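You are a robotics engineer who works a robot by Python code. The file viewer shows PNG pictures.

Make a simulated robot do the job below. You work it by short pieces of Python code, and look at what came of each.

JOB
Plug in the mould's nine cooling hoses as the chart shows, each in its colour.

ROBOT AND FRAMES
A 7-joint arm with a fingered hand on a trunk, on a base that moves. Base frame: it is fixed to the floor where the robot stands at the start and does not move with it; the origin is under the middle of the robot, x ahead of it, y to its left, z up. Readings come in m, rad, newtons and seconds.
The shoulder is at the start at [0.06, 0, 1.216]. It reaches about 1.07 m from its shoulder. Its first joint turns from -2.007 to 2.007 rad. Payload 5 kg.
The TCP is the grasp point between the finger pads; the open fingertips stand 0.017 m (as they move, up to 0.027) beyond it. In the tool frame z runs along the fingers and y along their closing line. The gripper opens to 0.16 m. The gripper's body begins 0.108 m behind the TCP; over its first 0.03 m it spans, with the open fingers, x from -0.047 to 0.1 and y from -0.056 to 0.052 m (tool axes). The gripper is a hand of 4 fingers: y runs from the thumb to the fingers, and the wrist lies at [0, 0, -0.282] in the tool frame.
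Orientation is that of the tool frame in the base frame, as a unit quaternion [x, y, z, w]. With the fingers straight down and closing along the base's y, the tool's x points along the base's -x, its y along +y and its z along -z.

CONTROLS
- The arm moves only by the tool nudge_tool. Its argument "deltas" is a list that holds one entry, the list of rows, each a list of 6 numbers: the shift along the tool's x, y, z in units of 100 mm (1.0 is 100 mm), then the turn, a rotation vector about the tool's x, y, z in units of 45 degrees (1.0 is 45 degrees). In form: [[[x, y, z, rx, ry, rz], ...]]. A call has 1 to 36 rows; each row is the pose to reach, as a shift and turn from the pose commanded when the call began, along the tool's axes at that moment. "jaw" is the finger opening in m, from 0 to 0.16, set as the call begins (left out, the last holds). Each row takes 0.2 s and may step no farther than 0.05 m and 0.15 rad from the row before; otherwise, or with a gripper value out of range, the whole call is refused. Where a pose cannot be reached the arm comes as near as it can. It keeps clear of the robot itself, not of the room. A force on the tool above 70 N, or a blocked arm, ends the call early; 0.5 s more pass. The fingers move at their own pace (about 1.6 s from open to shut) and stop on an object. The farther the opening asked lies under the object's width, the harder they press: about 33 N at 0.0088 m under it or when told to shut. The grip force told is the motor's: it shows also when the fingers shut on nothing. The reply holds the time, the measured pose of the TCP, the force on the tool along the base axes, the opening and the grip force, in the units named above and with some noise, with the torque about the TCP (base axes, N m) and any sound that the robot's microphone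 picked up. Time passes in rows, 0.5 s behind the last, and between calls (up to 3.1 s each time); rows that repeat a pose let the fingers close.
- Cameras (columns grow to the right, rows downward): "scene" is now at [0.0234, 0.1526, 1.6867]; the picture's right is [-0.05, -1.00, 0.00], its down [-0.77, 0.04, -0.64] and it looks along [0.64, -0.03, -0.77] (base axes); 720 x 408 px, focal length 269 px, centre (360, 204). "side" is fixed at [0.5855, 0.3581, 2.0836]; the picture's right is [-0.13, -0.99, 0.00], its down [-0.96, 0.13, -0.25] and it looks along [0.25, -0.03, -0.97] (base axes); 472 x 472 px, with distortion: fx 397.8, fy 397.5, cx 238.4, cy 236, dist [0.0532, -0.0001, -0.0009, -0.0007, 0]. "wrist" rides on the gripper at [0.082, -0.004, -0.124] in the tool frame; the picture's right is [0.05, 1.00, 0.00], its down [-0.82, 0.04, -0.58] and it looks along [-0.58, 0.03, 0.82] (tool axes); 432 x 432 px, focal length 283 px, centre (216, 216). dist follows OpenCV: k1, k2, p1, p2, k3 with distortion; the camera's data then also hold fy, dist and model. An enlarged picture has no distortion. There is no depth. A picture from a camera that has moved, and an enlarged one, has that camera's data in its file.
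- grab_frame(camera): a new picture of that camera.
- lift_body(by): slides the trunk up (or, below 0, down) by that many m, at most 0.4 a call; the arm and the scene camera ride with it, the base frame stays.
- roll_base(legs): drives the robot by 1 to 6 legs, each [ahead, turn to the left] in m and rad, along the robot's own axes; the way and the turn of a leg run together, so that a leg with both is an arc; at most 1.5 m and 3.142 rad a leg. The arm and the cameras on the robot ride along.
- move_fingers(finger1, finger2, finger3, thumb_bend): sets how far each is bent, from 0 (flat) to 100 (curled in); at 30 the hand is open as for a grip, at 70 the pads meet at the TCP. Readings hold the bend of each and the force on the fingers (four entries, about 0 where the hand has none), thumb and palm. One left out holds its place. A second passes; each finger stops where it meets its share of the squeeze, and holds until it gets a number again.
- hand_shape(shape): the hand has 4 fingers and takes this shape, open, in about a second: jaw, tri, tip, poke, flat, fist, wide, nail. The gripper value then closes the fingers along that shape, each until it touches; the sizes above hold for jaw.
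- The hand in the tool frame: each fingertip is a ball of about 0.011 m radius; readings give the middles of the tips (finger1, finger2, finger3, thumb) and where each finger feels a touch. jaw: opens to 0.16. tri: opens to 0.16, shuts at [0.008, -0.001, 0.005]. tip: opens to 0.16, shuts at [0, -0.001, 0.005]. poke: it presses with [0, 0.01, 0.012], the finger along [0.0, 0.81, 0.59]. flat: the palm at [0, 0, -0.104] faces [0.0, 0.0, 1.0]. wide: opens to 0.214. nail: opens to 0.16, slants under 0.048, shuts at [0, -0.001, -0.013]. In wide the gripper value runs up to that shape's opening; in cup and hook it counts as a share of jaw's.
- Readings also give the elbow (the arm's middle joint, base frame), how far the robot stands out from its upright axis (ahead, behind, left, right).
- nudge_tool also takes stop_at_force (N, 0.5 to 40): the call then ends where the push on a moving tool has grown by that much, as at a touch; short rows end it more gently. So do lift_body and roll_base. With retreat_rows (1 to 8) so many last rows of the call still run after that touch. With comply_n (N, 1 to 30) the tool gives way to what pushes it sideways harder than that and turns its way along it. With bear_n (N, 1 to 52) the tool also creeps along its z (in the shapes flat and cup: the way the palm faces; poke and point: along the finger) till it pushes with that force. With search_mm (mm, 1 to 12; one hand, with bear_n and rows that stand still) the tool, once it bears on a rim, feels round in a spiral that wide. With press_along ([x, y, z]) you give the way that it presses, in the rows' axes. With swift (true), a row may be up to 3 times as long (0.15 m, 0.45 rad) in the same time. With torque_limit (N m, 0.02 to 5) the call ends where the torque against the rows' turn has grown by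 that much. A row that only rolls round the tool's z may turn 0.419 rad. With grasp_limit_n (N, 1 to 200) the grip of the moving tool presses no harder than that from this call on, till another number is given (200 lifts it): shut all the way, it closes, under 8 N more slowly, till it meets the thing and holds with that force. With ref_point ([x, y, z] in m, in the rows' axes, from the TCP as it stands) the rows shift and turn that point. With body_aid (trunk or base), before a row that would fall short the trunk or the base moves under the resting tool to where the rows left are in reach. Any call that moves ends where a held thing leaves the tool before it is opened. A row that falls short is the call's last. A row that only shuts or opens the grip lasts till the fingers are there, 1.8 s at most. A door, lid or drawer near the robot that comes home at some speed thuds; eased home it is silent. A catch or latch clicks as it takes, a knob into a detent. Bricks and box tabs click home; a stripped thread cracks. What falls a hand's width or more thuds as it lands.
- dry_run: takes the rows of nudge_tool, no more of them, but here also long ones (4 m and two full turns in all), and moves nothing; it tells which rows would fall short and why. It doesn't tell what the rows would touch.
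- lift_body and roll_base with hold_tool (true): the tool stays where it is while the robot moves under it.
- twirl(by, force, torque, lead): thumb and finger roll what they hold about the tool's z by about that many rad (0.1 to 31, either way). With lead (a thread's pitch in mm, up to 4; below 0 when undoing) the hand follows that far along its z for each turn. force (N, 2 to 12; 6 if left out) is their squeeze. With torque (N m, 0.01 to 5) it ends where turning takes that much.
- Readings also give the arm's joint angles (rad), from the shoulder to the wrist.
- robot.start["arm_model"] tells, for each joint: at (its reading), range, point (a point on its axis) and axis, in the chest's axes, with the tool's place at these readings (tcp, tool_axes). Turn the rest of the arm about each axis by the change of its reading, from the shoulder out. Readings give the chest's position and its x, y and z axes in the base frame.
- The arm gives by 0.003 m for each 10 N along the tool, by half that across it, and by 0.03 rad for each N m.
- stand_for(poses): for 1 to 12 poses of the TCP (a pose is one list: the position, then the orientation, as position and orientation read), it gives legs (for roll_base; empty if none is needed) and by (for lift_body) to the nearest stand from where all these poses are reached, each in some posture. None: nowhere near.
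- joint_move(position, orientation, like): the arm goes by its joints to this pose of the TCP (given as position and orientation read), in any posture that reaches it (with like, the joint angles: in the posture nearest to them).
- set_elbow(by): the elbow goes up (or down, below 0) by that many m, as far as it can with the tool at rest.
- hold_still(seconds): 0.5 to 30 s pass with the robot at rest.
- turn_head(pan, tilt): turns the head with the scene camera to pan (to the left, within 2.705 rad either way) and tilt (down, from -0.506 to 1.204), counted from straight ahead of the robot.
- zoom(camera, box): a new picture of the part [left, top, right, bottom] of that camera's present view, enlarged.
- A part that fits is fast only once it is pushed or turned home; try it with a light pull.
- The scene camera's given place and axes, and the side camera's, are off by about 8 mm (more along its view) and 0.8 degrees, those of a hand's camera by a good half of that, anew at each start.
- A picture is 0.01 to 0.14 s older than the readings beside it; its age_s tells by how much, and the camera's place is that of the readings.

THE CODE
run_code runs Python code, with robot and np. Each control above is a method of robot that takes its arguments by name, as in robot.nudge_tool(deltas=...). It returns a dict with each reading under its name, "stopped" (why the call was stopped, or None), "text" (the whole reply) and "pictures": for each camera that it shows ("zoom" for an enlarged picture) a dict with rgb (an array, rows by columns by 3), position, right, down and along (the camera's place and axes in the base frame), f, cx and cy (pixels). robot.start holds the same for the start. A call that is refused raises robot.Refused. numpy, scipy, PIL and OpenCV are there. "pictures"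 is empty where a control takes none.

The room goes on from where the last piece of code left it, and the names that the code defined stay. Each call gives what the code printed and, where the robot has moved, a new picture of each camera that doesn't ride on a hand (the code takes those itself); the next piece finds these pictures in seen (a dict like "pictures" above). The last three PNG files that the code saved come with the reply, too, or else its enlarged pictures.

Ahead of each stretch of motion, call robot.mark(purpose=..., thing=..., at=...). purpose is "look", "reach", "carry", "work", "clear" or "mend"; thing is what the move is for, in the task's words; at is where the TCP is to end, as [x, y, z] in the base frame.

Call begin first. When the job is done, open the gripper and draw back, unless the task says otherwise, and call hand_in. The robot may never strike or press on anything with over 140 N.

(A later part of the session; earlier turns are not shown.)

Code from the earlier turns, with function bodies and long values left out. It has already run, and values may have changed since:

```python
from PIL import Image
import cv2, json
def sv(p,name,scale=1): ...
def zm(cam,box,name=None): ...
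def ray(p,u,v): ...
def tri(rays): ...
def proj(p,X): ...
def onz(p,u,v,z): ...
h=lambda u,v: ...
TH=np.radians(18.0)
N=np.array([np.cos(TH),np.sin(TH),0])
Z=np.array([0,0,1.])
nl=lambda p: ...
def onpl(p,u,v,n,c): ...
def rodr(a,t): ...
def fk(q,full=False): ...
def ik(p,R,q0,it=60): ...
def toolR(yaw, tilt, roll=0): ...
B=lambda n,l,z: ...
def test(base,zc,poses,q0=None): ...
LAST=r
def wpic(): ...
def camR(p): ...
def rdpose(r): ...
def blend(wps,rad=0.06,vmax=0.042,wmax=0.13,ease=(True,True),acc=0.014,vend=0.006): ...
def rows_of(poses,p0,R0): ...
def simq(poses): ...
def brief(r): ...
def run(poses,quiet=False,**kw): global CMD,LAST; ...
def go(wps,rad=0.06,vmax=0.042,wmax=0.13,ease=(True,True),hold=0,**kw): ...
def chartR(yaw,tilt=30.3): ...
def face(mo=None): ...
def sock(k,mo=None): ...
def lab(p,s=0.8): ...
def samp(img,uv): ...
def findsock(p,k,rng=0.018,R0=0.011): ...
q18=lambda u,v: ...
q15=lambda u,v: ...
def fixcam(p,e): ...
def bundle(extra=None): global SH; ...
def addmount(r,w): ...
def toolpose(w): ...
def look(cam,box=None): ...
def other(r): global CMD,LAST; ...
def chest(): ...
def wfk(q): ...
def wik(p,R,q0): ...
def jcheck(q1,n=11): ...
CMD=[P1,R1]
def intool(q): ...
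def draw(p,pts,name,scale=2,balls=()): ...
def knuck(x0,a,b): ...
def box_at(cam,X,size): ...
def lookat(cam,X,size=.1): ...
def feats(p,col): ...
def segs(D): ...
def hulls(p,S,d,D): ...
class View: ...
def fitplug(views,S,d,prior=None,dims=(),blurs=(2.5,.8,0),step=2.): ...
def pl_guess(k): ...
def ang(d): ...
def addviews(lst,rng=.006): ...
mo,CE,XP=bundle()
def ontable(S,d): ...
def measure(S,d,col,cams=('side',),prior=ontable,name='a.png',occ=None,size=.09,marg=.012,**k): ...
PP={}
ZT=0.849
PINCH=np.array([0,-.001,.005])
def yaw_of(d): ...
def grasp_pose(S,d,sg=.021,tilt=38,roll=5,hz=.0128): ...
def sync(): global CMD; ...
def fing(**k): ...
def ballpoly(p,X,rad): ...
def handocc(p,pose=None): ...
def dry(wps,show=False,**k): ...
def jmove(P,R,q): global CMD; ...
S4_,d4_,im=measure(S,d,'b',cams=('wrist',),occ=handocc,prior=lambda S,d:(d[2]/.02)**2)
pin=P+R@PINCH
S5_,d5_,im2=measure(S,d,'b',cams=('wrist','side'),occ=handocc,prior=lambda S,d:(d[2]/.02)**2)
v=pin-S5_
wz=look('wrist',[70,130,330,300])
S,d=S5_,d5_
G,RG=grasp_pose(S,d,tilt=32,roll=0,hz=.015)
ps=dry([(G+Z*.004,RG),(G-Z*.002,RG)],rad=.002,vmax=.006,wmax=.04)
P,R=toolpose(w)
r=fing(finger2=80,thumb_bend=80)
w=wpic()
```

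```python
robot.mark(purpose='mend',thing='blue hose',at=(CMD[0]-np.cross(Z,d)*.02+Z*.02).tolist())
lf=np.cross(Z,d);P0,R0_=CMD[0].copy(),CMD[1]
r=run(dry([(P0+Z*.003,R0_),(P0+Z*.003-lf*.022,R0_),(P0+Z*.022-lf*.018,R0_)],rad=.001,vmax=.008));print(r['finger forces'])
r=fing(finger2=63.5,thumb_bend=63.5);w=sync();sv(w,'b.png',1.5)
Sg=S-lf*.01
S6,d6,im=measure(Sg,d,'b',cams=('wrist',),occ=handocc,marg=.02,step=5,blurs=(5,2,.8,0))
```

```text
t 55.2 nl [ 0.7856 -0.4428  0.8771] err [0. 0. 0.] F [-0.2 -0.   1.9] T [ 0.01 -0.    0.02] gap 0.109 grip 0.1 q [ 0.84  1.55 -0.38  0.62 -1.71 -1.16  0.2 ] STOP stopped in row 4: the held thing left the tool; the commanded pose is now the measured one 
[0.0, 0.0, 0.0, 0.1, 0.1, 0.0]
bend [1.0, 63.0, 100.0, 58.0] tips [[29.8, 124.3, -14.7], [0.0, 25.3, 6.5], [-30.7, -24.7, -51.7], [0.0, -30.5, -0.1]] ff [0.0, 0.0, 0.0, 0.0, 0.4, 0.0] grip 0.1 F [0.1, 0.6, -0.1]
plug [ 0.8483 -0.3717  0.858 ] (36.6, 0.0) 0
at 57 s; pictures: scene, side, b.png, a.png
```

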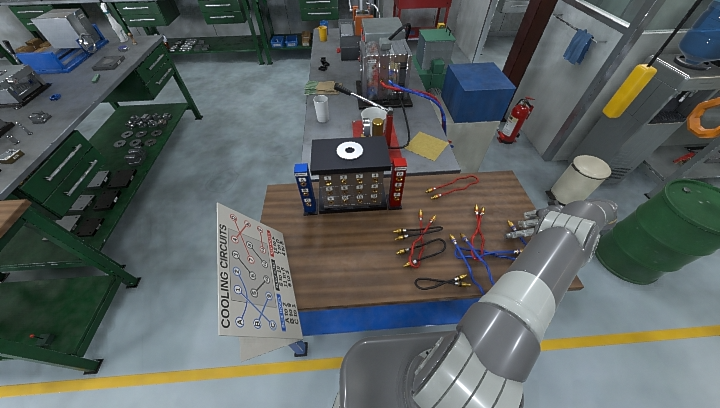

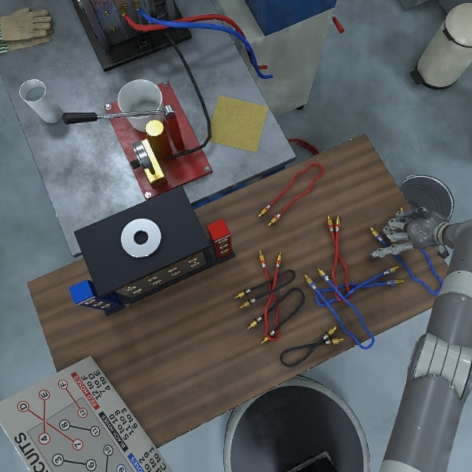

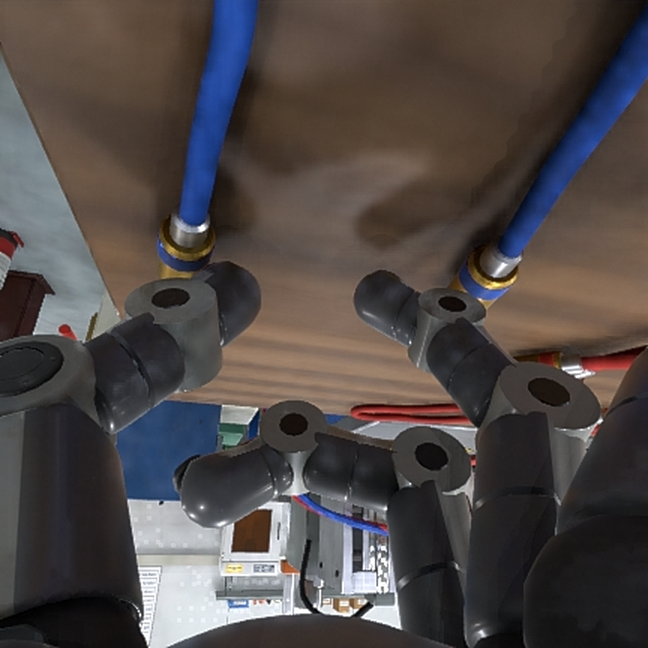

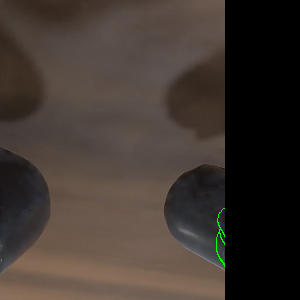

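```python
def wguess(w,u,v,yaw,s=.028,z=None):
    q=fixcam(w,CE['wrist']) if 'raw' not in w else w
    X=onz(q,u,v,(ZT+.009) if z is None else z);a=TH+np.radians(yaw);d=np.array([np.cos(a),np.sin(a),0]);return X+d*s,d
def plan_overlay(G,RG,p=None,name='b.png',size=.36):
    p=p or lookat('side',G+RG[:,1]*.03,size)
    pts=[([0,.0235,.006],.01),([0,-.026,.004],.0125),([.03,.1245,-.0147],.01),([0,.043,-.01],.012),([0,-.047,-.01],.014),([.03,.106,-.031],.012),([.09,-.004,-.12],.018)]
    draw(p,[],name,1.5,[(G+RG@np.array(t),r) for t,r in pts])
S,d,im=measure(*PP['B3a'],'b',cams=('wrist','side'),occ=handocc,marg=.015,step=3)
G,RG=grasp_pose(S,d,tilt=32,roll=0,hz=.0165);plan_overlay(G,RG)
```

```text
plug [ 0.7936 -0.374   0.8596] (12.5, 0.3) 434
at 57 s; pictures: a.png, b.png
```

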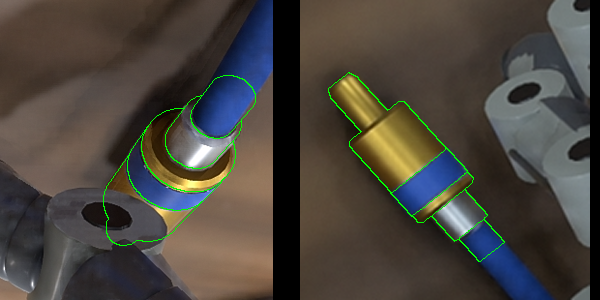

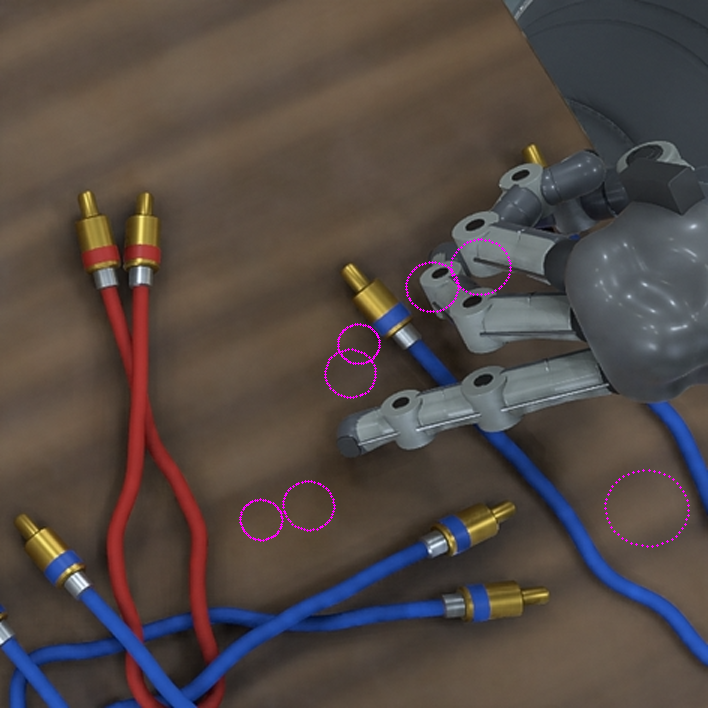

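```python
robot.mark(purpose='reach',thing='blue hose',at=G.tolist())
r=run(dry([(CMD[0]+Z*.025,RG),(G+Z*.035,RG),(G+Z*.008,RG)],rad=.015,vmax=.02));sync();print(r['fingertips'],r['bend'])
S,d,im=measure(S,d,'b',cams=('wrist',),occ=handocc)
G,RG=grasp_pose(S,d,tilt=32,roll=0,hz=.0165)
r=run(dry([(G-Z*.004,RG)],vmax=.004),stop_at_force=4);print(r['finger forces'],r.get('touch'));w=wpic();P,R=toolpose(w);print('pinch',nl(P+R@PINCH))
r=fing(finger2=66.5,thumb_bend=66.5);print(r.get('touch'))
sv(zm('wrist',[130,120,290,250]),'b.png',1.5)
```

```text
t 58.7 nl [ 0.771  -0.3794  0.8785] err [ 0.6679 -1.2779  0.7598] F [ 1.2  0.8 -0.1] T [ 0.04 -0.03 -0.01] gap 0.1402 grip 0.1 q [ 0.74  1.34 -0.35  1.1  -1.62 -0.99 -0.12]  
[[0.0304, 0.1246, -0.0143], [0.0, 0.0253, 0.0065], [-0.0307, -0.0247, -0.0517], [0.0, -0.0259, 0.0042]] [0.0, 63.0, 100.0, 64.0]
plug [ 0.7959 -0.3744  0.8582] (12.3, 0.0) 204
t 60.2 nl [ 0.7717 -0.3794  0.8701] err [0. 0. 0.] F [-0.3 -0.5  1.2] T [-0.03 -0.01  0.02] gap 0.1421 grip 0.4 q [ 0.74  1.36 -0.35  1.08 -1.61 -0.99 -0.12] STOP stopped in row 4: the force on the tool changed by as much as was asked; the commanded pose now lies on the row's line, as far along as the tool got 
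[0.0, 0.1, 0.1, 0.0, 1.2, 0.0] [None, None, None, [0.008, -0.0321, 0.0194]]
pinch [ 0.7755 -0.3788  0.8665]
bend [0.0, 72.0, 100.0, 59.0] tips [[30.4, 124.6, -14.3], [-0.7, 7.1, 2.5], [-30.7, -24.7, -51.7], [-0.1, -29.3, 0.8]] ff [0.1, 0.2, 0.0, 0.1, 0.0, 0.0] grip 0.5 F [0.7, 0.2, 0.5]
None
at 62 s; pictures: scene, side, a.png, b.png
```

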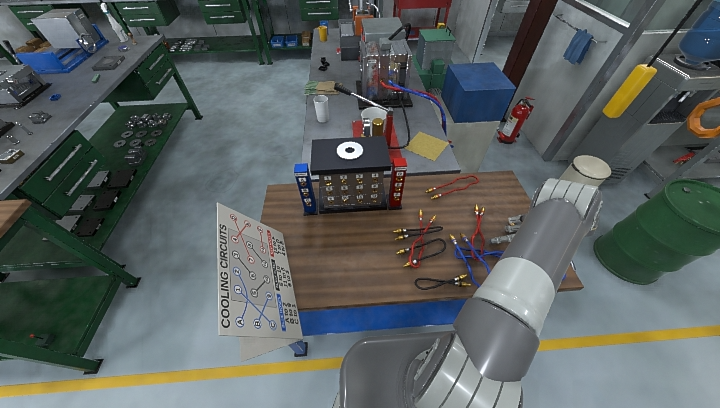

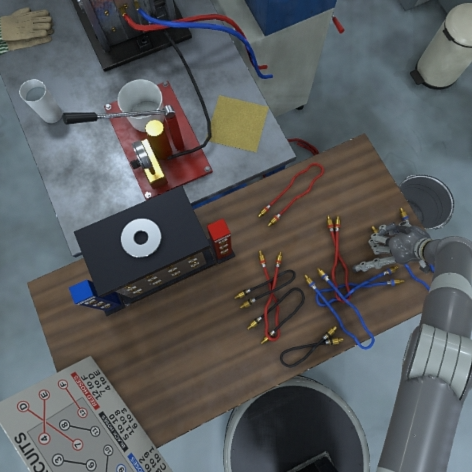

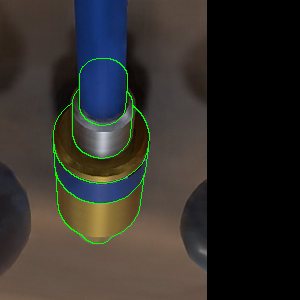

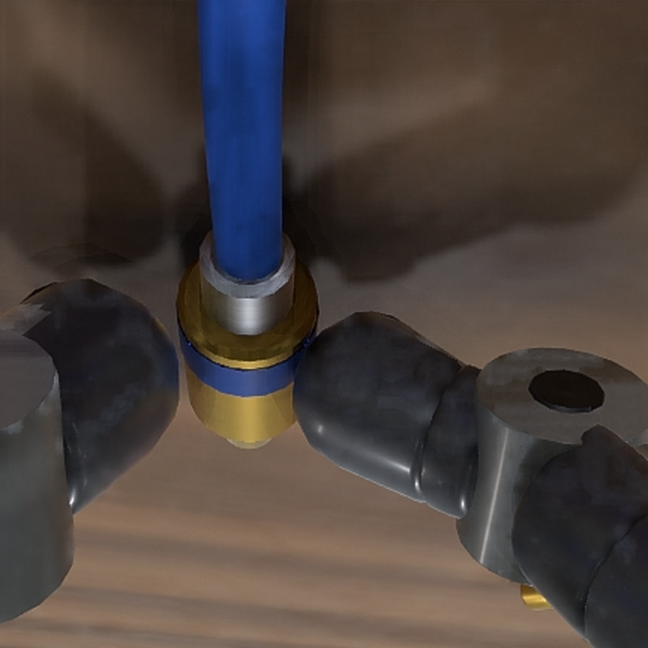

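```python
robot.mark(purpose='mend',thing='blue hose',at=G.tolist())
def inhand(S,d):
    P,R=toolpose(wpic());T=np.array(LAST['fingertips']);a=P+R@T[1];b=P+R@T[3];u=(a-b)/np.linalg.norm(a-b);n_=np.cross(d,u);n_/=np.linalg.norm(n_)
    m=(a+b)/2;print('pinch: behind shoulder %.1f, above axis %.1f, plug left of mid %.1f mm; tilt %.1f yaw off %.1f'%(-(m-S)@d*1e3,(m-S)@n_*1e3,(S-m+d*((m-S)@d))@u*1e3,np.degrees(np.arcsin(d@R[:,2])),np.degrees(np.arcsin(d@R[:,1]))))
w=sync();lf=np.cross(Z,d)
S,d,im=measure(S-lf*.008,d,'b',cams=('wrist',),occ=handocc,step=3);inhand(S,d)
G,RG=grasp_pose(S,d,tilt=32,roll=0,hz=.0182)
r=run([(CMD[0]+Z*.001,RG)])
r=fing(finger2=64.5,thumb_bend=64.5) if False else None
r=fing(finger2=66)
r=run(dry([(G,RG)],vmax=.004));print(r['fingertips'],r['finger forces'],r['bend'])
S,d,im=measure(S,d,'b',cams=('wrist',),occ=handocc,step=3);inhand(S,d)
sv(zm('wrist',[130,120,290,250]),'b.png',1.2)
```

```text
plug [ 0.7939 -0.3671  0.8586] (17.8, 0.7) 179
pinch: behind shoulder 23.5, above axis 11.0, plug left of mid 15.0 mm; tilt 31.3 yaw off 5.5
t 63.2 nl [ 0.7709 -0.3791  0.8703] err [0. 0. 0.] F [-0.3 -1.3  0.4] T [-0.03 -0.    0.02] gap 0.1362 grip 0.4 q [ 0.75  1.38 -0.35  1.02 -1.64 -1.06 -0.11] STOP stopped in row 1: the held thing left the tool; the commanded pose is now the measured one 
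bend [0.0, 66.0, 100.0, 67.0] tips [[30.4, 124.6, -14.3], [-0.4, 19.3, 5.7], [-30.7, -24.7, -51.7], [-1.0, -20.1, 3.9]] ff [0.0, 0.0, 0.0, 0.0, 1.0, 0.1] grip 0.3 F [-0.3, -0.5, 1.6]
t 65.5 nl [ 0.7722 -0.3729  0.871 ] err [ 1.1264  0.5566 -0.4402] F [-0.1 -0.6 -1.3] T [0.03 0.   0.  ] gap 0.1362 grip 0.1 q [ 0.75  1.37 -0.34  1.04 -1.64 -1.05 -0.14]  
[[0.0304, 0.1246, -0.0143], [-0.0004, 0.0193, 0.0057], [-0.0307, -0.0247, -0.0517], [-0.0004, -0.0216, 0.0036]] [0.1, 0.0, 0.0, 0.0, 0.2, 0.0] [0.0, 66.0, 100.0, 66.0]
plug [ 0.7952 -0.3665  0.8582] (17.4, 0.4) 219
pinch: behind shoulder 21.5, above axis 10.4, plug left of mid -0.3 mm; tilt 31.8 yaw off -0.3
at 66 s; pictures: scene, side, a.png, b.png
```

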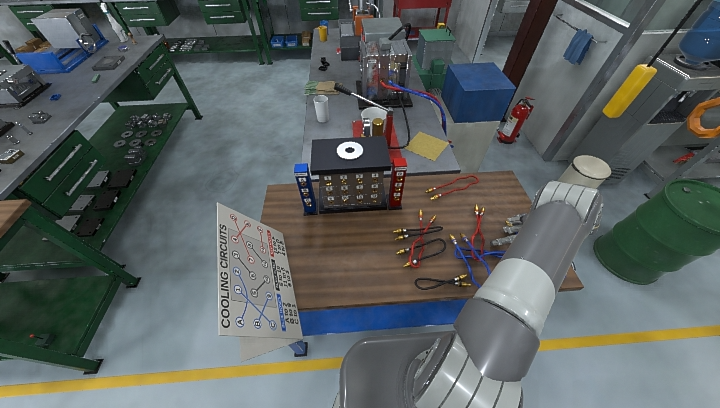

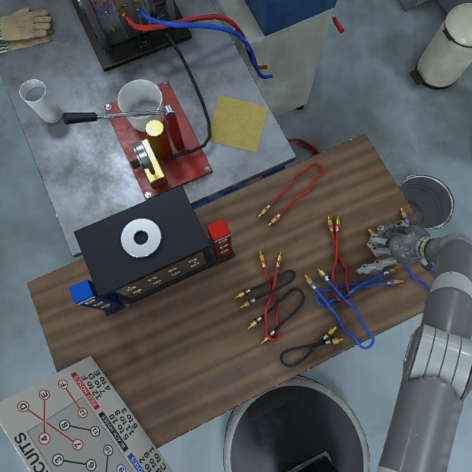

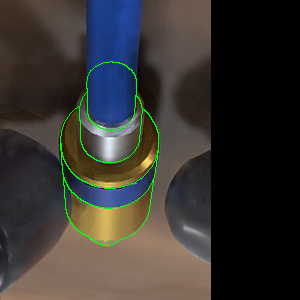

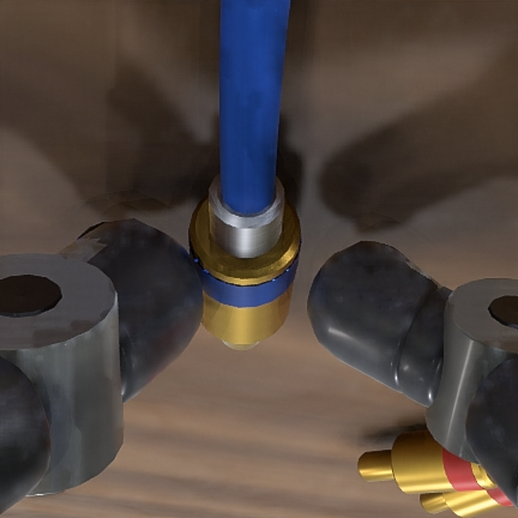

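```python
r=run([(CMD[0]-Z*.0006,RG)]);print(r['finger forces'],r.get('touch'))
r=fing(finger2=69,thumb_bend=68);print(r.get('touch'))
S,d,im=measure(S,d,'b',cams=('wrist',),occ=handocc,step=2);inhand(S,d)
sv(zm('wrist',[130,120,290,250]),'b.png',1.2)
```

```text
t 66.1 nl [ 0.7723 -0.3738  0.8711] err [ 1.2287 -0.423   0.2598] F [-0.3 -0.4  1.3] T [0.   0.01 0.01] gap 0.1358 grip 0.6 q [ 0.75  1.38 -0.34  1.03 -1.64 -1.06 -0.14]  
[0.0, 0.0, 0.0, 0.0, 0.8, 0.0] [None, None, None, [0.0066, -0.023, 0.0173]]
bend [0.0, 69.0, 100.0, 67.0] tips [[30.4, 124.6, -14.3], [-0.5, 12.7, 6.4], [-30.7, -24.7, -51.7], [0.2, -15.9, 2.3]] ff [0.0, 6.0, 0.1, 0.1, 5.9, 0.0] grip 6.2 F [-0.3, 0.5, 3.6]
[None, [0.0019, 0.0058, 0.0094], None, [0.0028, -0.0072, 0.0069]]
plug [ 0.7932 -0.3655  0.8583] (17.4, 0.2) 217
pinch: behind shoulder 20.6, above axis 9.7, plug left of mid 3.3 mm; tilt 32.2 yaw off -0.3
at 68 s; pictures: scene, side, a.png, b.png
```

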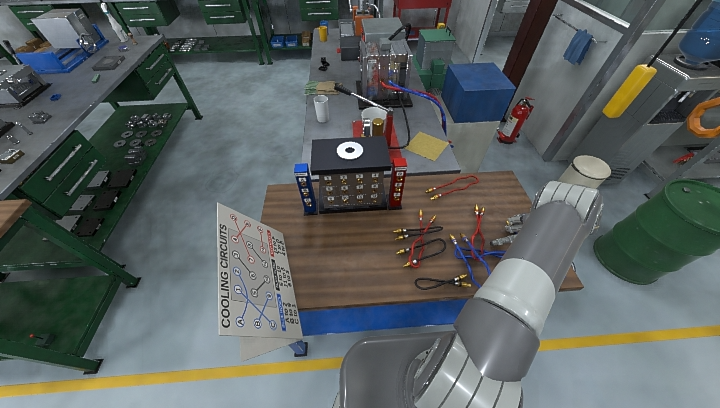

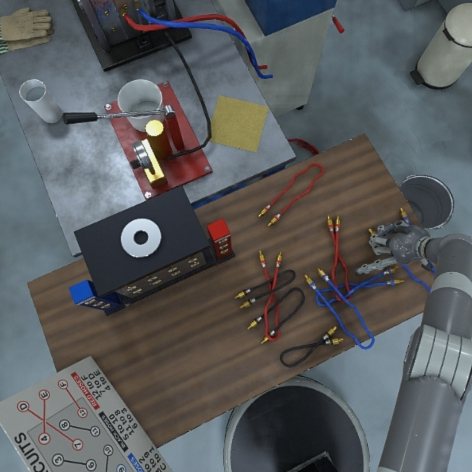

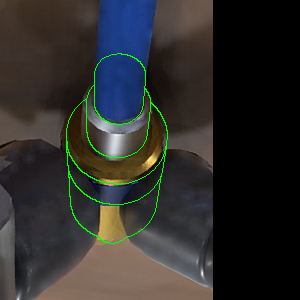

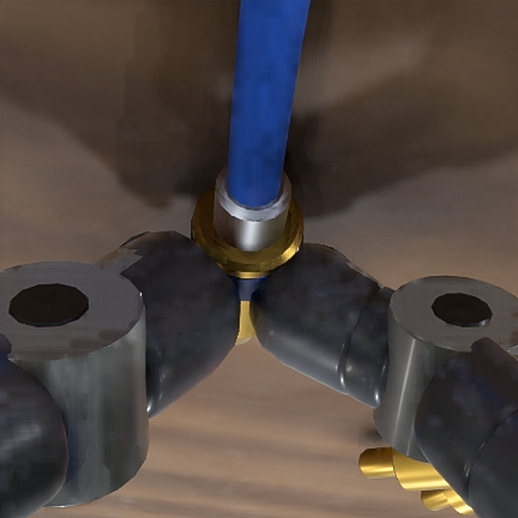

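```python
robot.mark(purpose='carry',thing='blue hose',at=(CMD[0]+Z*.012).tolist())
r=run(dry([(CMD[0]+Z*.012,RG)],vmax=.004));print(r['finger forces'],r.get('touch'),r['fingertips'])
sv(zm('wrist',[130,120,290,250]),'b.png',1.2)
```

```text
t 69.3 nl [ 0.7716 -0.3714  0.8823] err [0. 0. 0.] F [-0.8 -0.3  0.1] T [-0.01  0.   -0.02] gap 0.1305 grip 0.1 q [ 0.75  1.35 -0.35  1.06 -1.64 -1.06 -0.13] STOP stopped in row 4: the held thing left the tool; the commanded pose is now the measured one 
[0.0, 0.0, 0.0, 0.0, 0.0, 0.0] None [[0.0304, 0.1246, -0.0143], [0.0004, 0.0042, 0.0019], [-0.0307, -0.0247, -0.0517], [0.0002, -0.0159, 0.0023]]
at 70 s; pictures: scene, side, b.png
```

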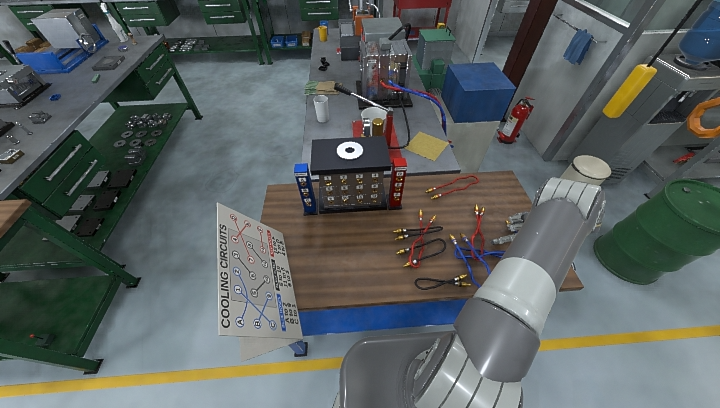

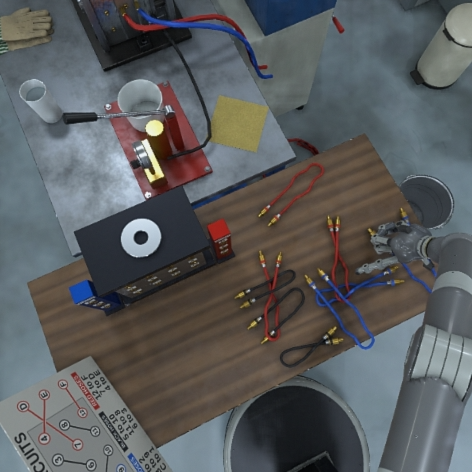

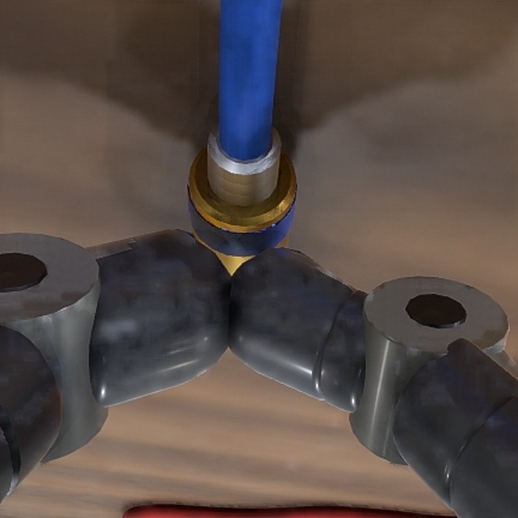

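```python
robot.mark(purpose='mend',thing='blue hose',at=(CMD[0]+Z*.04).tolist())
sync();G,RG=grasp_pose(S,d,tilt=0,roll=0,hz=.06)
ps=dry([(G,RG)],show=True) if False else None
G,RG=grasp_pose(S,d,tilt=15,roll=0,hz=.06)
ps=dry([(G,RG)],show=True)
r=run(ps)
r=other(robot.hand_shape(shape='nail'));print(r['fingertips'],r['bend'])
r=run([tuple(CMD)],jaw=.03);print(r['fingertips'],r['bend'])
w=sync();wz=look('wrist',[70,130,330,300]);draw(intool(wz),[],'a.png',2,[(t,.01) for t in LAST['fingertips']])
sv(lookat('scene',CMD[0],.16),'b.png')
```

```text
5 rows
[[ 0.72  1.34 -0.37  1.06 -1.66 -1.06 -0.1   0.  ]
 [ 0.59  1.32 -0.52  1.   -1.84 -1.12  0.22  0.  ]]
t 71.2 nl [ 0.7717 -0.3718  0.912 ] err [ 0.0946 -0.5406 -1.8296] F [-0.5 -0.   0. ] T [-0.03 -0.01  0.  ] gap 0.1267 grip 0.1 q [ 0.57  1.33 -0.55  0.99 -1.86 -1.14  0.26]  
[[0.0297, 0.1203, -0.0109], [0.0, 0.0896, 0.0075], [-0.0295, 0.1153, -0.0071], [0.0002, -0.0886, 0.005]] [4.0, 31.0, 11.0, 32.0]
t 75.2 nl [ 0.7718 -0.3718  0.9118] err [ 0.1897 -0.5715 -2.0296] F [ 0.4 -0.1  0.4] T [ 0.02 -0.04  0.03] gap 0.0297 grip 0.0 q [ 0.57  1.33 -0.55  0.98 -1.86 -1.13  0.26]  
[[0.0298, 0.1251, -0.015], [-0.0001, 0.025, -0.0121], [-0.03, 0.1229, -0.0132], [0.0002, -0.0285, -0.014]] [2.0, 68.0, 2.0, 52.0]
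at 75 s; pictures: scene, side, a.png, b.png
```

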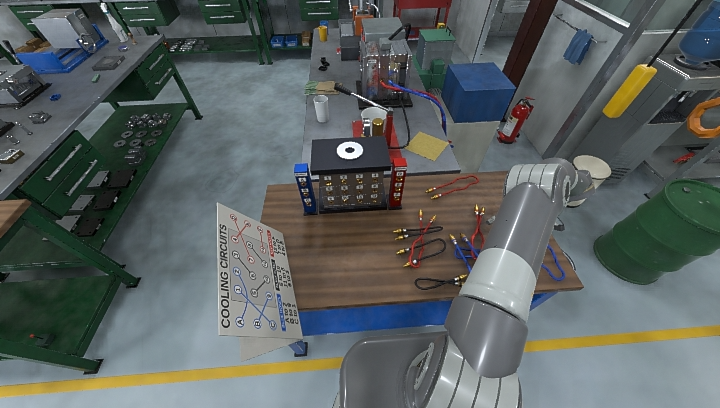

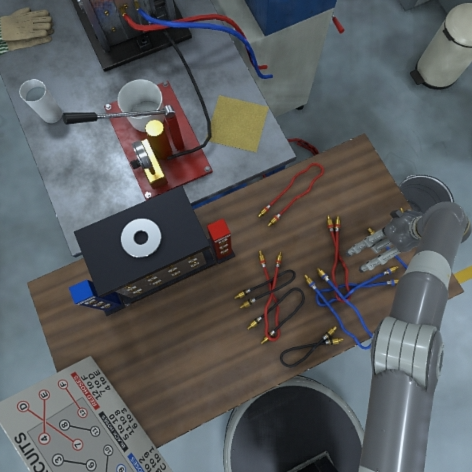

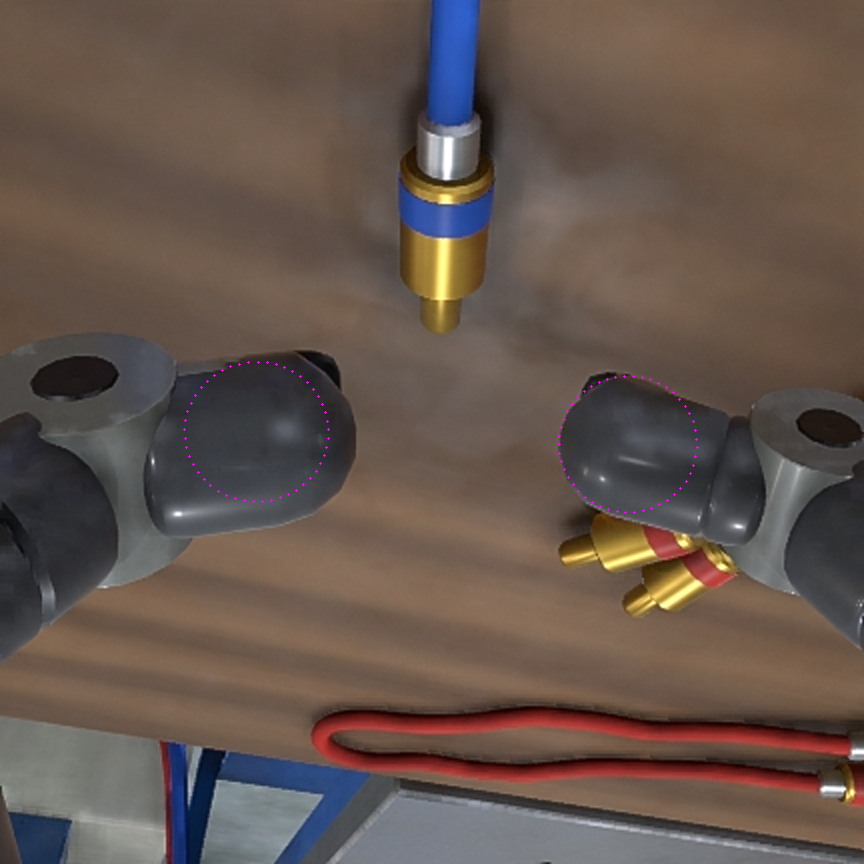

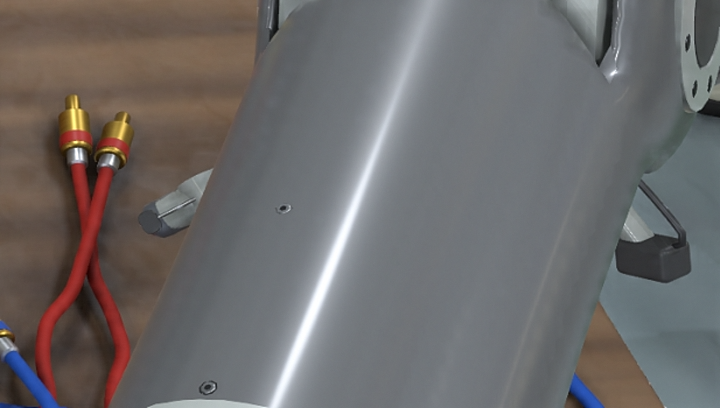

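```python
PINCH=np.array([0,-.0017,-.013])
S,d,im=measure(S,d,'b',cams=('wrist',),occ=handocc,step=3)
G,RG=grasp_pose(S,d,tilt=30,roll=3,hz=.012)
robot.mark(purpose='reach',thing='blue hose',at=G.tolist())
def rep():
    r=LAST;P,R=toolpose(wpic());print(' pinch z %.4f'%(P+R@PINCH)[2],'ff',r['finger forces'],'touch',r.get('touch'),'tips',(np.array(r['fingertips'])*1e3).round(1).tolist())
r=run(dry([(G+Z*.022,RG),(G+Z*.012,RG)],rad=.004,vmax=.015));sync();rep()
r=run(dry([(G-Z*.002,RG)],vmax=.003),stop_at_force=8);rep()
sv(zm('wrist',[100,130,330,300]),'b.png',1.5)
```

```text
plug [ 0.7967 -0.3697  0.8582] (16.6, 0.3) 184
t 76.5 nl [ 0.7811 -0.3704  0.8615] err [-1.0914  1.2277 -0.3461] F [-0.8  1.2  0.5] T [0.01 0.01 0.05] gap 0.0296 grip 0.2 q [ 0.74  1.44 -0.38  0.91 -1.68 -1.13  0.05]  
 pinch z 0.8709 ff [0.1, 0.1, 0.1, 0.1, 0.0, 0.1] touch None tips [[29.8, 125.1, -15.0], [-0.1, 25.0, -12.1], [-30.0, 121.8, -11.5], [0.2, -28.5, -14.0]]
t 78.0 nl [ 0.7834 -0.372   0.8516] err [ 1.2293 -0.3675  3.7539] F [1.2 0.1 4.7] T [ 0.05  0.1  -0.02] gap 0.0301 grip 0.0 q [ 0.74  1.46 -0.38  0.88 -1.68 -1.12  0.06]  
 pinch z 0.8631 ff [1.6, 0.0, 0.0, 0.1, 4.2, 0.0] touch [[0.0353, 0.1271, -0.0086], None, None, [0.0079, -0.0278, -0.0028]] tips [[30.3, 127.2, -17.6], [-0.1, 25.0, -12.1], [-30.0, 121.8, -11.5], [-1.1, -26.6, -14.9]]
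at 78 s; pictures: scene, side, a.png, b.png
```

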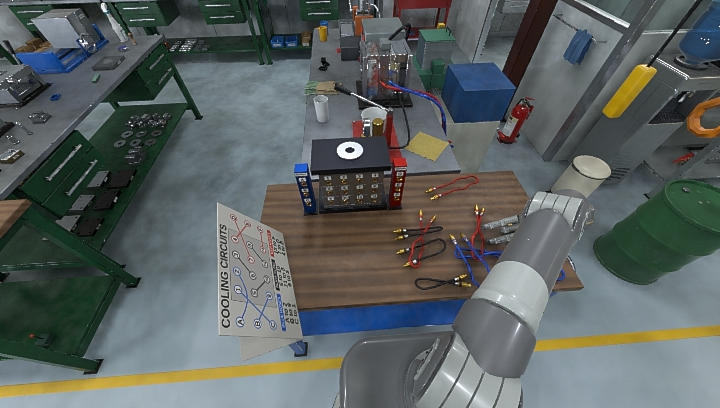

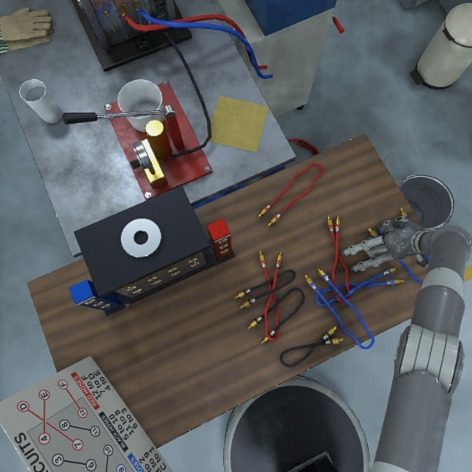

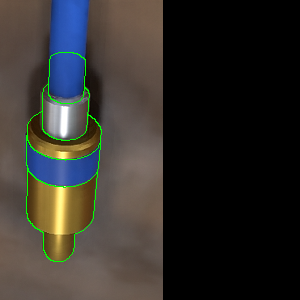

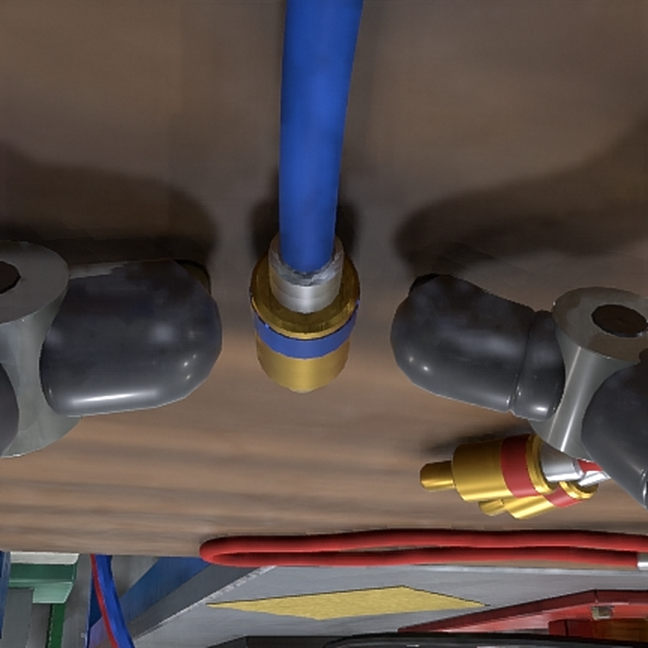

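```python
pin=CMD[0]+CMD[1]@PINCH;R2=toolR(yaw_of(d),30,1.0)
r=run([(pin-R2@PINCH-Z*.0005,R2)]*2);rep()
r=run([tuple(CMD)],jaw=0.0,grasp_limit_n=10);rep()
S,d,im=measure(S,d,'b',cams=('wrist',),occ=handocc,step=2);inhand(S,d)
robot.mark(purpose='carry',thing='blue hose',at=(CMD[0]+Z*.02).tolist())
r=run(dry([(CMD[0]+Z*.02,R2)],vmax=.006));rep()
sv(zm('wrist',[100,130,330,300]),'b.png',1.5)
```

```text
t 78.9 nl [ 0.7821 -0.3725  0.8539] err [-0.2069 -0.5092  6.6269] F [ 0.4 -1.1 11. ] T [0.96 0.66 0.04] gap 0.0297 grip 0.1 q [ 0.73  1.45 -0.38  0.91 -1.67 -1.1   0.03]  
 pinch z 0.8649 ff [9.3, 0.1, 0.0, 0.0, 2.1, 0.1] touch [[0.0339, 0.1251, -0.0086], None, None, [0.0079, -0.0204, -0.0008]] tips [[29.9, 126.3, -16.2], [-0.1, 25.0, -12.1], [-30.0, 121.8, -11.5], [0.0, -27.9, -13.8]]
t 80.6 nl [ 0.7819 -0.37    0.8526] err [-0.3521  1.9564  5.3269] F [ 0.6 -1.1  9.7] T [1.1  0.69 0.04] gap 0.0108 grip 10.0 q [ 0.73  1.45 -0.38  0.9  -1.68 -1.1   0.04]  
 pinch z 0.8638 ff [10.0, 7.6, 0.1, 0.1, 7.4, 0.0] touch [[0.0336, 0.1263, -0.0099], [0.0, 0.0058, -0.0103], None, [0.0019, -0.01, -0.011]] tips [[29.9, 126.3, -16.2], [-0.5, 13.5, -11.5], [-29.4, 106.6, 0.1], [0.6, -20.7, -15.2]]
plug [ 0.7956 -0.368   0.8586] (17.5, 1.1) 203
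pinch: behind shoulder 21.0, above axis 5.7, plug left of mid 2.8 mm; tilt 28.6 yaw off 1.4
t 82.0 nl [ 0.7828 -0.3705  0.8697] err [0.5372 1.4571 2.4269] F [-0.2  1.   2.1] T [0.28 0.16 0.02] gap 0.0104 grip 10.1 q [ 0.72  1.4  -0.38  0.98 -1.66 -1.07 -0.02]  
 pinch z 0.8808 ff [2.8, 6.7, 0.1, 0.1, 6.6, 0.0] touch [[0.035, 0.1076, 0.0047], [0.002, 0.0062, -0.0108], None, [0.0023, -0.0094, -0.0114]] tips [[29.4, 108.1, -2.0], [-0.5, 13.5, -11.5], [-30.2, 101.6, 1.7], [0.6, -20.7, -15.2]]
at 82 s; pictures: scene, side, a.png, b.png
```

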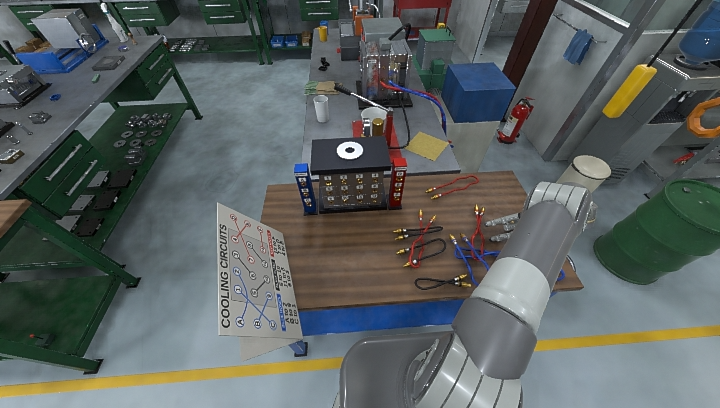

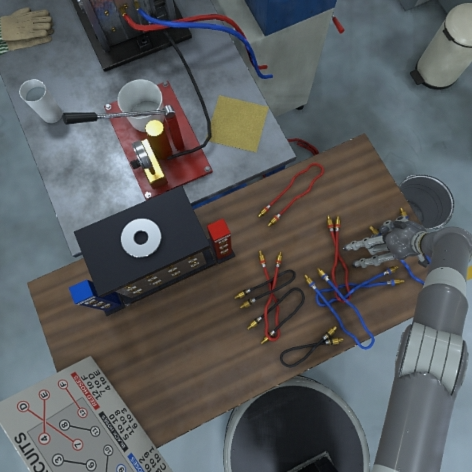

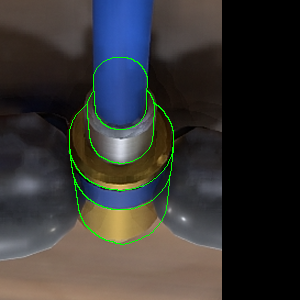

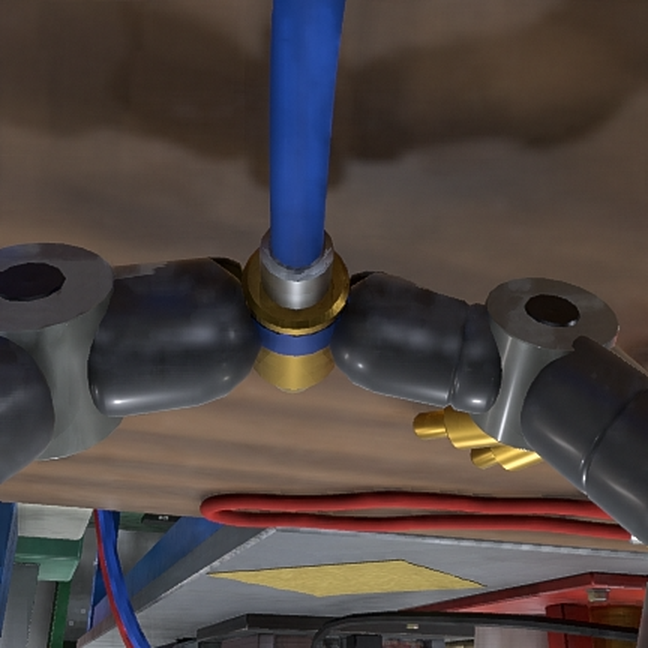

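```python
def held_prior(sg=.021,off=.005):
    P,R=toolpose(wpic());T=np.array(LAST['fingertips']);m=P+R@((T[1]*.56+T[3]*.44))
    def pr(S,d):
        v=m-S;return ((v@d+sg)/.003)**2+((d@R[:,1])/.08)**2
    return pr,P,R,m
def meas_held(col,tilt,sg=.021,cams=('wrist',),name='a.png',**k):
    pr,P,R,m=held_prior(sg);t=np.radians(tilt);d=R@np.array([-np.cos(t),0,np.sin(t)]);dn=R@np.array([np.sin(t),0,np.cos(t)])
    S,d,im=measure(m+d*sg+dn*.004,d,col,cams=cams,prior=pr,occ=handocc,name=name,**k);inhand(S,d)
    global HELD;HELD=(R.T@(S-P),R.T@d);return S,d,im
def handocc(p,pose=None):
    P,R=pose or toolpose(wpic());T=np.array(LAST['fingertips']);out=[]
    for i,sgn,r0,r1 in [(1,1,.0102,.012),(3,-1,.0135,.015)]:
        t=T[i];k=t+(np.array([0,sgn*.023,-.008]) if t[2]<-.006 else np.array([0,sgn*.02,-.016]));m=k+np.array([0,sgn*.014,-.036])
        for a,ra,b,rb in [(t,r0,k,r1),(k,r1,m,r1+.003)]:
            out.append(cv2.convexHull(np.vstack([ballpoly(p,P+R@a,ra),ballpoly(p,P+R@b,rb)]).astype(np.float32))[:,0])
    return out
ims=[meas_held('b',29)[2]]
r=run([tuple(CMD)]*3,jaw=0.0,grasp_limit_n=22);rep();ims.append(meas_held('b',29)[2])
r=fing(finger1=0,finger3=0);rep();ims.append(meas_held('b',29)[2])
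Image.fromarray(np.hstack(ims)).save('a.png')
```

```text
plug [ 0.7955 -0.3694  0.8767] (16.0, 1.6) 153
pinch: behind shoulder 18.2, above axis 4.8, plug left of mid 2.3 mm; tilt 28.5 yaw off -0.4
t 82.9 nl [ 0.7824 -0.3703  0.87  ] err [0.0925 1.7067 2.7269] F [-1.1  1.4  2.6] T [0.36 0.21 0.  ] gap 0.0086 grip 22.1 q [ 0.72  1.4  -0.38  0.98 -1.66 -1.08 -0.01]  
 pinch z 0.8814 ff [3.5, 18.4, 0.0, 0.0, 18.3, 0.1] touch [[0.0337, 0.1068, 0.007], [-0.0021, 0.0058, -0.0066], None, [-0.0008, -0.0105, -0.0081]] tips [[30.0, 106.4, -0.9], [-0.5, 13.5, -11.5], [-30.8, 106.0, -0.4], [-0.2, -19.4, -13.4]]
plug [ 0.7927 -0.3704  0.878 ] (15.0, 2.4) 149
pinch: behind shoulder 15.4, above axis 3.6, plug left of mid 1.5 mm; tilt 27.6 yaw off -1.4
bend [2.0, 73.0, 7.0, 57.0] tips [[30.9, 125.1, -14.1], [-0.5, 13.5, -11.5], [-30.0, 118.0, -8.9], [-0.2, -19.4, -13.4]] ff [0.0, 18.5, 0.0, 0.0, 18.4, 0.1] grip 19.0 F [-0.4, -0.2, -0.8]
 pinch z 0.8794 ff [0.0, 18.5, 0.0, 0.0, 18.4, 0.1] touch [None, [-0.0021, 0.0069, -0.007], None, [-0.0016, -0.0097, -0.0083]] tips [[30.9, 125.1, -14.1], [-0.5, 13.5, -11.5], [-30.0, 118.0, -8.9], [-0.2, -19.4, -13.4]]
plug [ 0.7948 -0.3703  0.8753] (15.4, 2.5) 151
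pinch: behind shoulder 17.3, above axis 4.5, plug left of mid 1.8 mm; tilt 27.6 yaw off -1.0
at 84 s; pictures: scene, side, a.png
```

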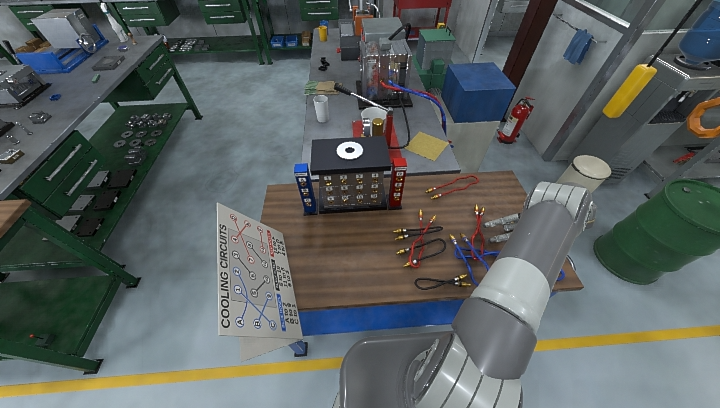

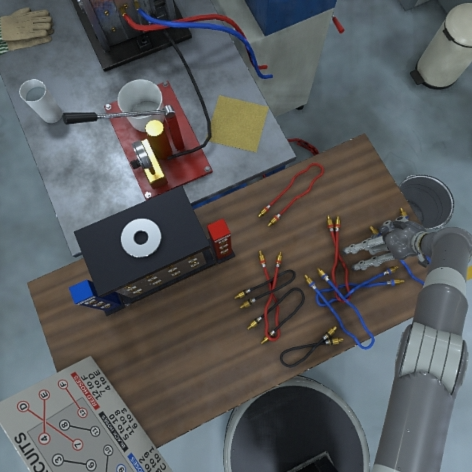

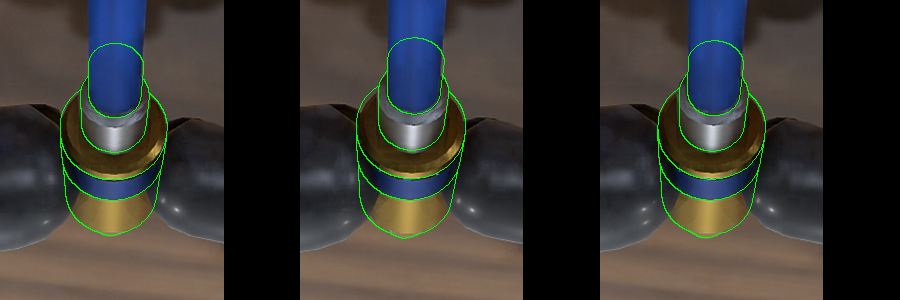

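```python
robot.mark(purpose='mend',thing='blue hose',at=(CMD[0]-Z*.015).tolist())
sync();pin=CMD[0]+CMD[1]@PINCH;R2=toolR(yaw_of(d),29,4);pin[2]=.8645
r=run(dry([(pin-R2@PINCH,R2)],vmax=.008))
R3=toolR(yaw_of(d),42,5.5)
ps=[tuple(CMD)]*2+dry([(pin+Z*.015-R2@PINCH,R2),(pin+Z*.04-R3@PINCH,R3)],rad=.01,vmax=.02)
r=run(ps,jaw=.030);rep()
t0=r['time']
r=fing(finger1=0,finger3=100);print(r['time']-t0)
r=other(robot.hold_still(seconds=2.5));print(r['time']-t0);rep()
sync();S,d,im=measure(S*[1,1,0]+Z*.858,d,'b',cams=('wrist',),occ=handocc,step=3)
sv(wpic(),'b.png',1.3)
```

```text
t 84.7 nl [ 0.7829 -0.3707  0.8546] err [0.1482 0.6002 1.3238] F [ 0.6 -0.5  0.1] T [-0.   -0.01 -0.02] gap 0.1329 grip 18.7 q [ 0.74  1.48 -0.39  0.84 -1.7  -1.16  0.09]  
t 87.4 nl [ 0.7867 -0.3702  0.8951] err [1.7254 0.1951 0.0535] F [-0.   0.3 -0.8] T [-0.    0.03 -0.01] gap 0.0297 grip 0.0 q [ 0.85  1.41 -0.26  0.94 -1.57 -1.22 -0.06]  
 pinch z 0.9028 ff [0.1, 0.0, 0.0, 0.1, 0.0, 0.0] touch None tips [[30.1, 125.5, -15.5], [0.2, 25.1, -11.1], [-29.7, 121.9, -13.2], [0.4, -27.4, -13.4]]
bend [0.0, 68.0, 30.0, 53.0] tips [[29.8, 126.8, -16.3], [0.2, 25.1, -11.1], [-29.8, 89.2, 8.5], [0.4, -27.4, -13.4]] ff [0.0, 0.0, 0.1, 0.0, 0.1, 0.0] grip 0.0 F [0.2, 0.4, 0.1]
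1.1999999999999886
3.6999999999999886
 pinch z 0.9027 ff [0.0, 0.1, 0.0, 0.0, 0.0, 0.0] touch None tips [[29.8, 126.8, -16.3], [0.2, 25.1, -11.1], [-29.3, -7.7, 2.8], [0.4, -27.4, -13.4]]
plug [ 0.7974 -0.3674  0.8583] (17.2, 0.5) 238
at 91 s; pictures: scene, side, a.png, b.png
```

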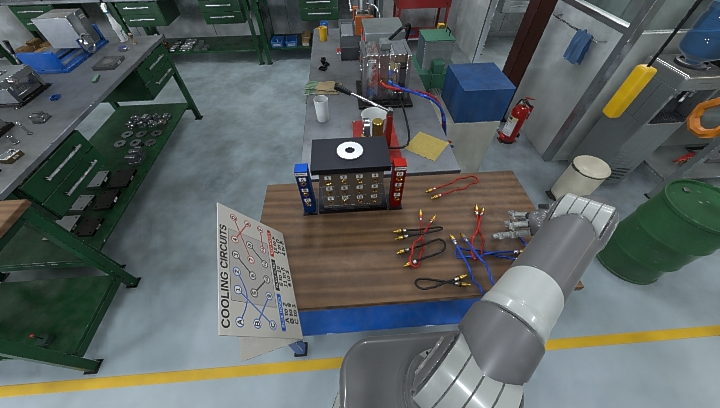

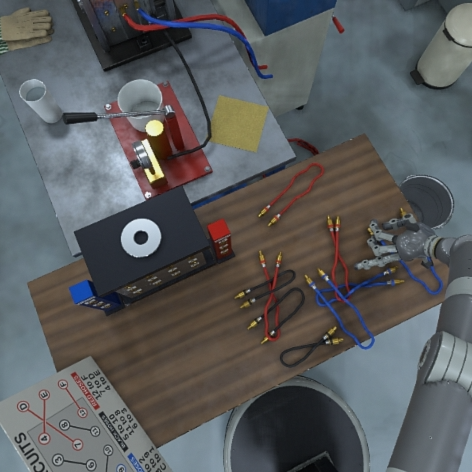

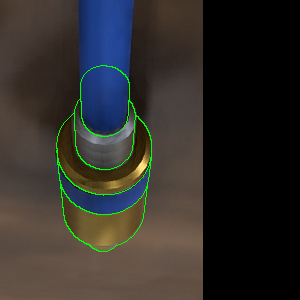

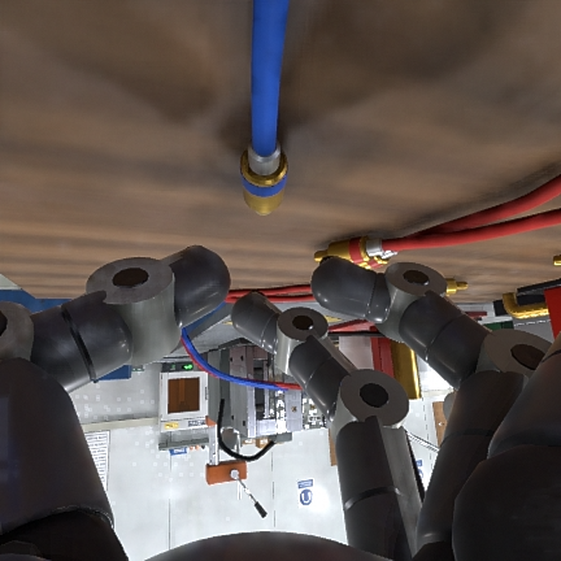

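```python
G,RG=grasp_pose(S,d,sg=.021,tilt=42,roll=5,hz=.015)
robot.mark(purpose='reach',thing='blue hose',at=G.tolist())
r=run([(G+Z*.033,RG)]);rep();t0=r['time']
r=run([(G+Z*.028,RG)],jaw=.026);print(r['time']-t0);rep()
r=fing(finger1=0,finger3=100);print(r['time']-t0)
```

```text
t 91.8 nl [ 0.7835 -0.3687  0.89  ] err [-1.4159 -0.0308  2.476 ] F [-0.1 -0.7 -0.2] T [-0.    0.03 -0.01] gap 0.1417 grip 0.0 q [ 0.85  1.41 -0.26  0.96 -1.55 -1.21 -0.09]  
 pinch z 0.8986 ff [0.0, 0.0, 0.0, 0.0, 0.0, 0.0] touch None tips [[29.8, 126.8, -16.3], [0.2, 25.1, -11.1], [-30.0, -13.0, -4.6], [0.4, -27.4, -13.4]]
t 92.5 nl [ 0.7831 -0.3698  0.885 ] err [-1.8818 -1.1411  2.476 ] F [ 0.2 -0.3 -0.1] T [0.01 0.01 0.01] gap 0.0403 grip 0.0 q [ 0.85  1.42 -0.26  0.94 -1.55 -1.21 -0.09]  
0.7000000000000028
 pinch z 0.8947 ff [0.0, 0.0, 0.0, 0.0, 0.0, 0.0] touch None tips [[30.8, 124.6, -15.7], [-0.2, 22.8, -12.4], [-30.1, 122.3, -13.1], [0.0, -33.6, -12.0]]
bend [0.0, 71.0, 33.0, 53.0] tips [[29.7, 126.2, -16.5], [-0.2, 18.9, -12.8], [-29.5, 83.6, 9.8], [-0.6, -24.8, -15.6]] ff [0.0, 0.0, 0.1, 0.1, 0.1, 0.1] grip 0.0 F [0.6, -0.1, 0.0]
2.200000000000003
at 94 s; pictures: scene, side
```

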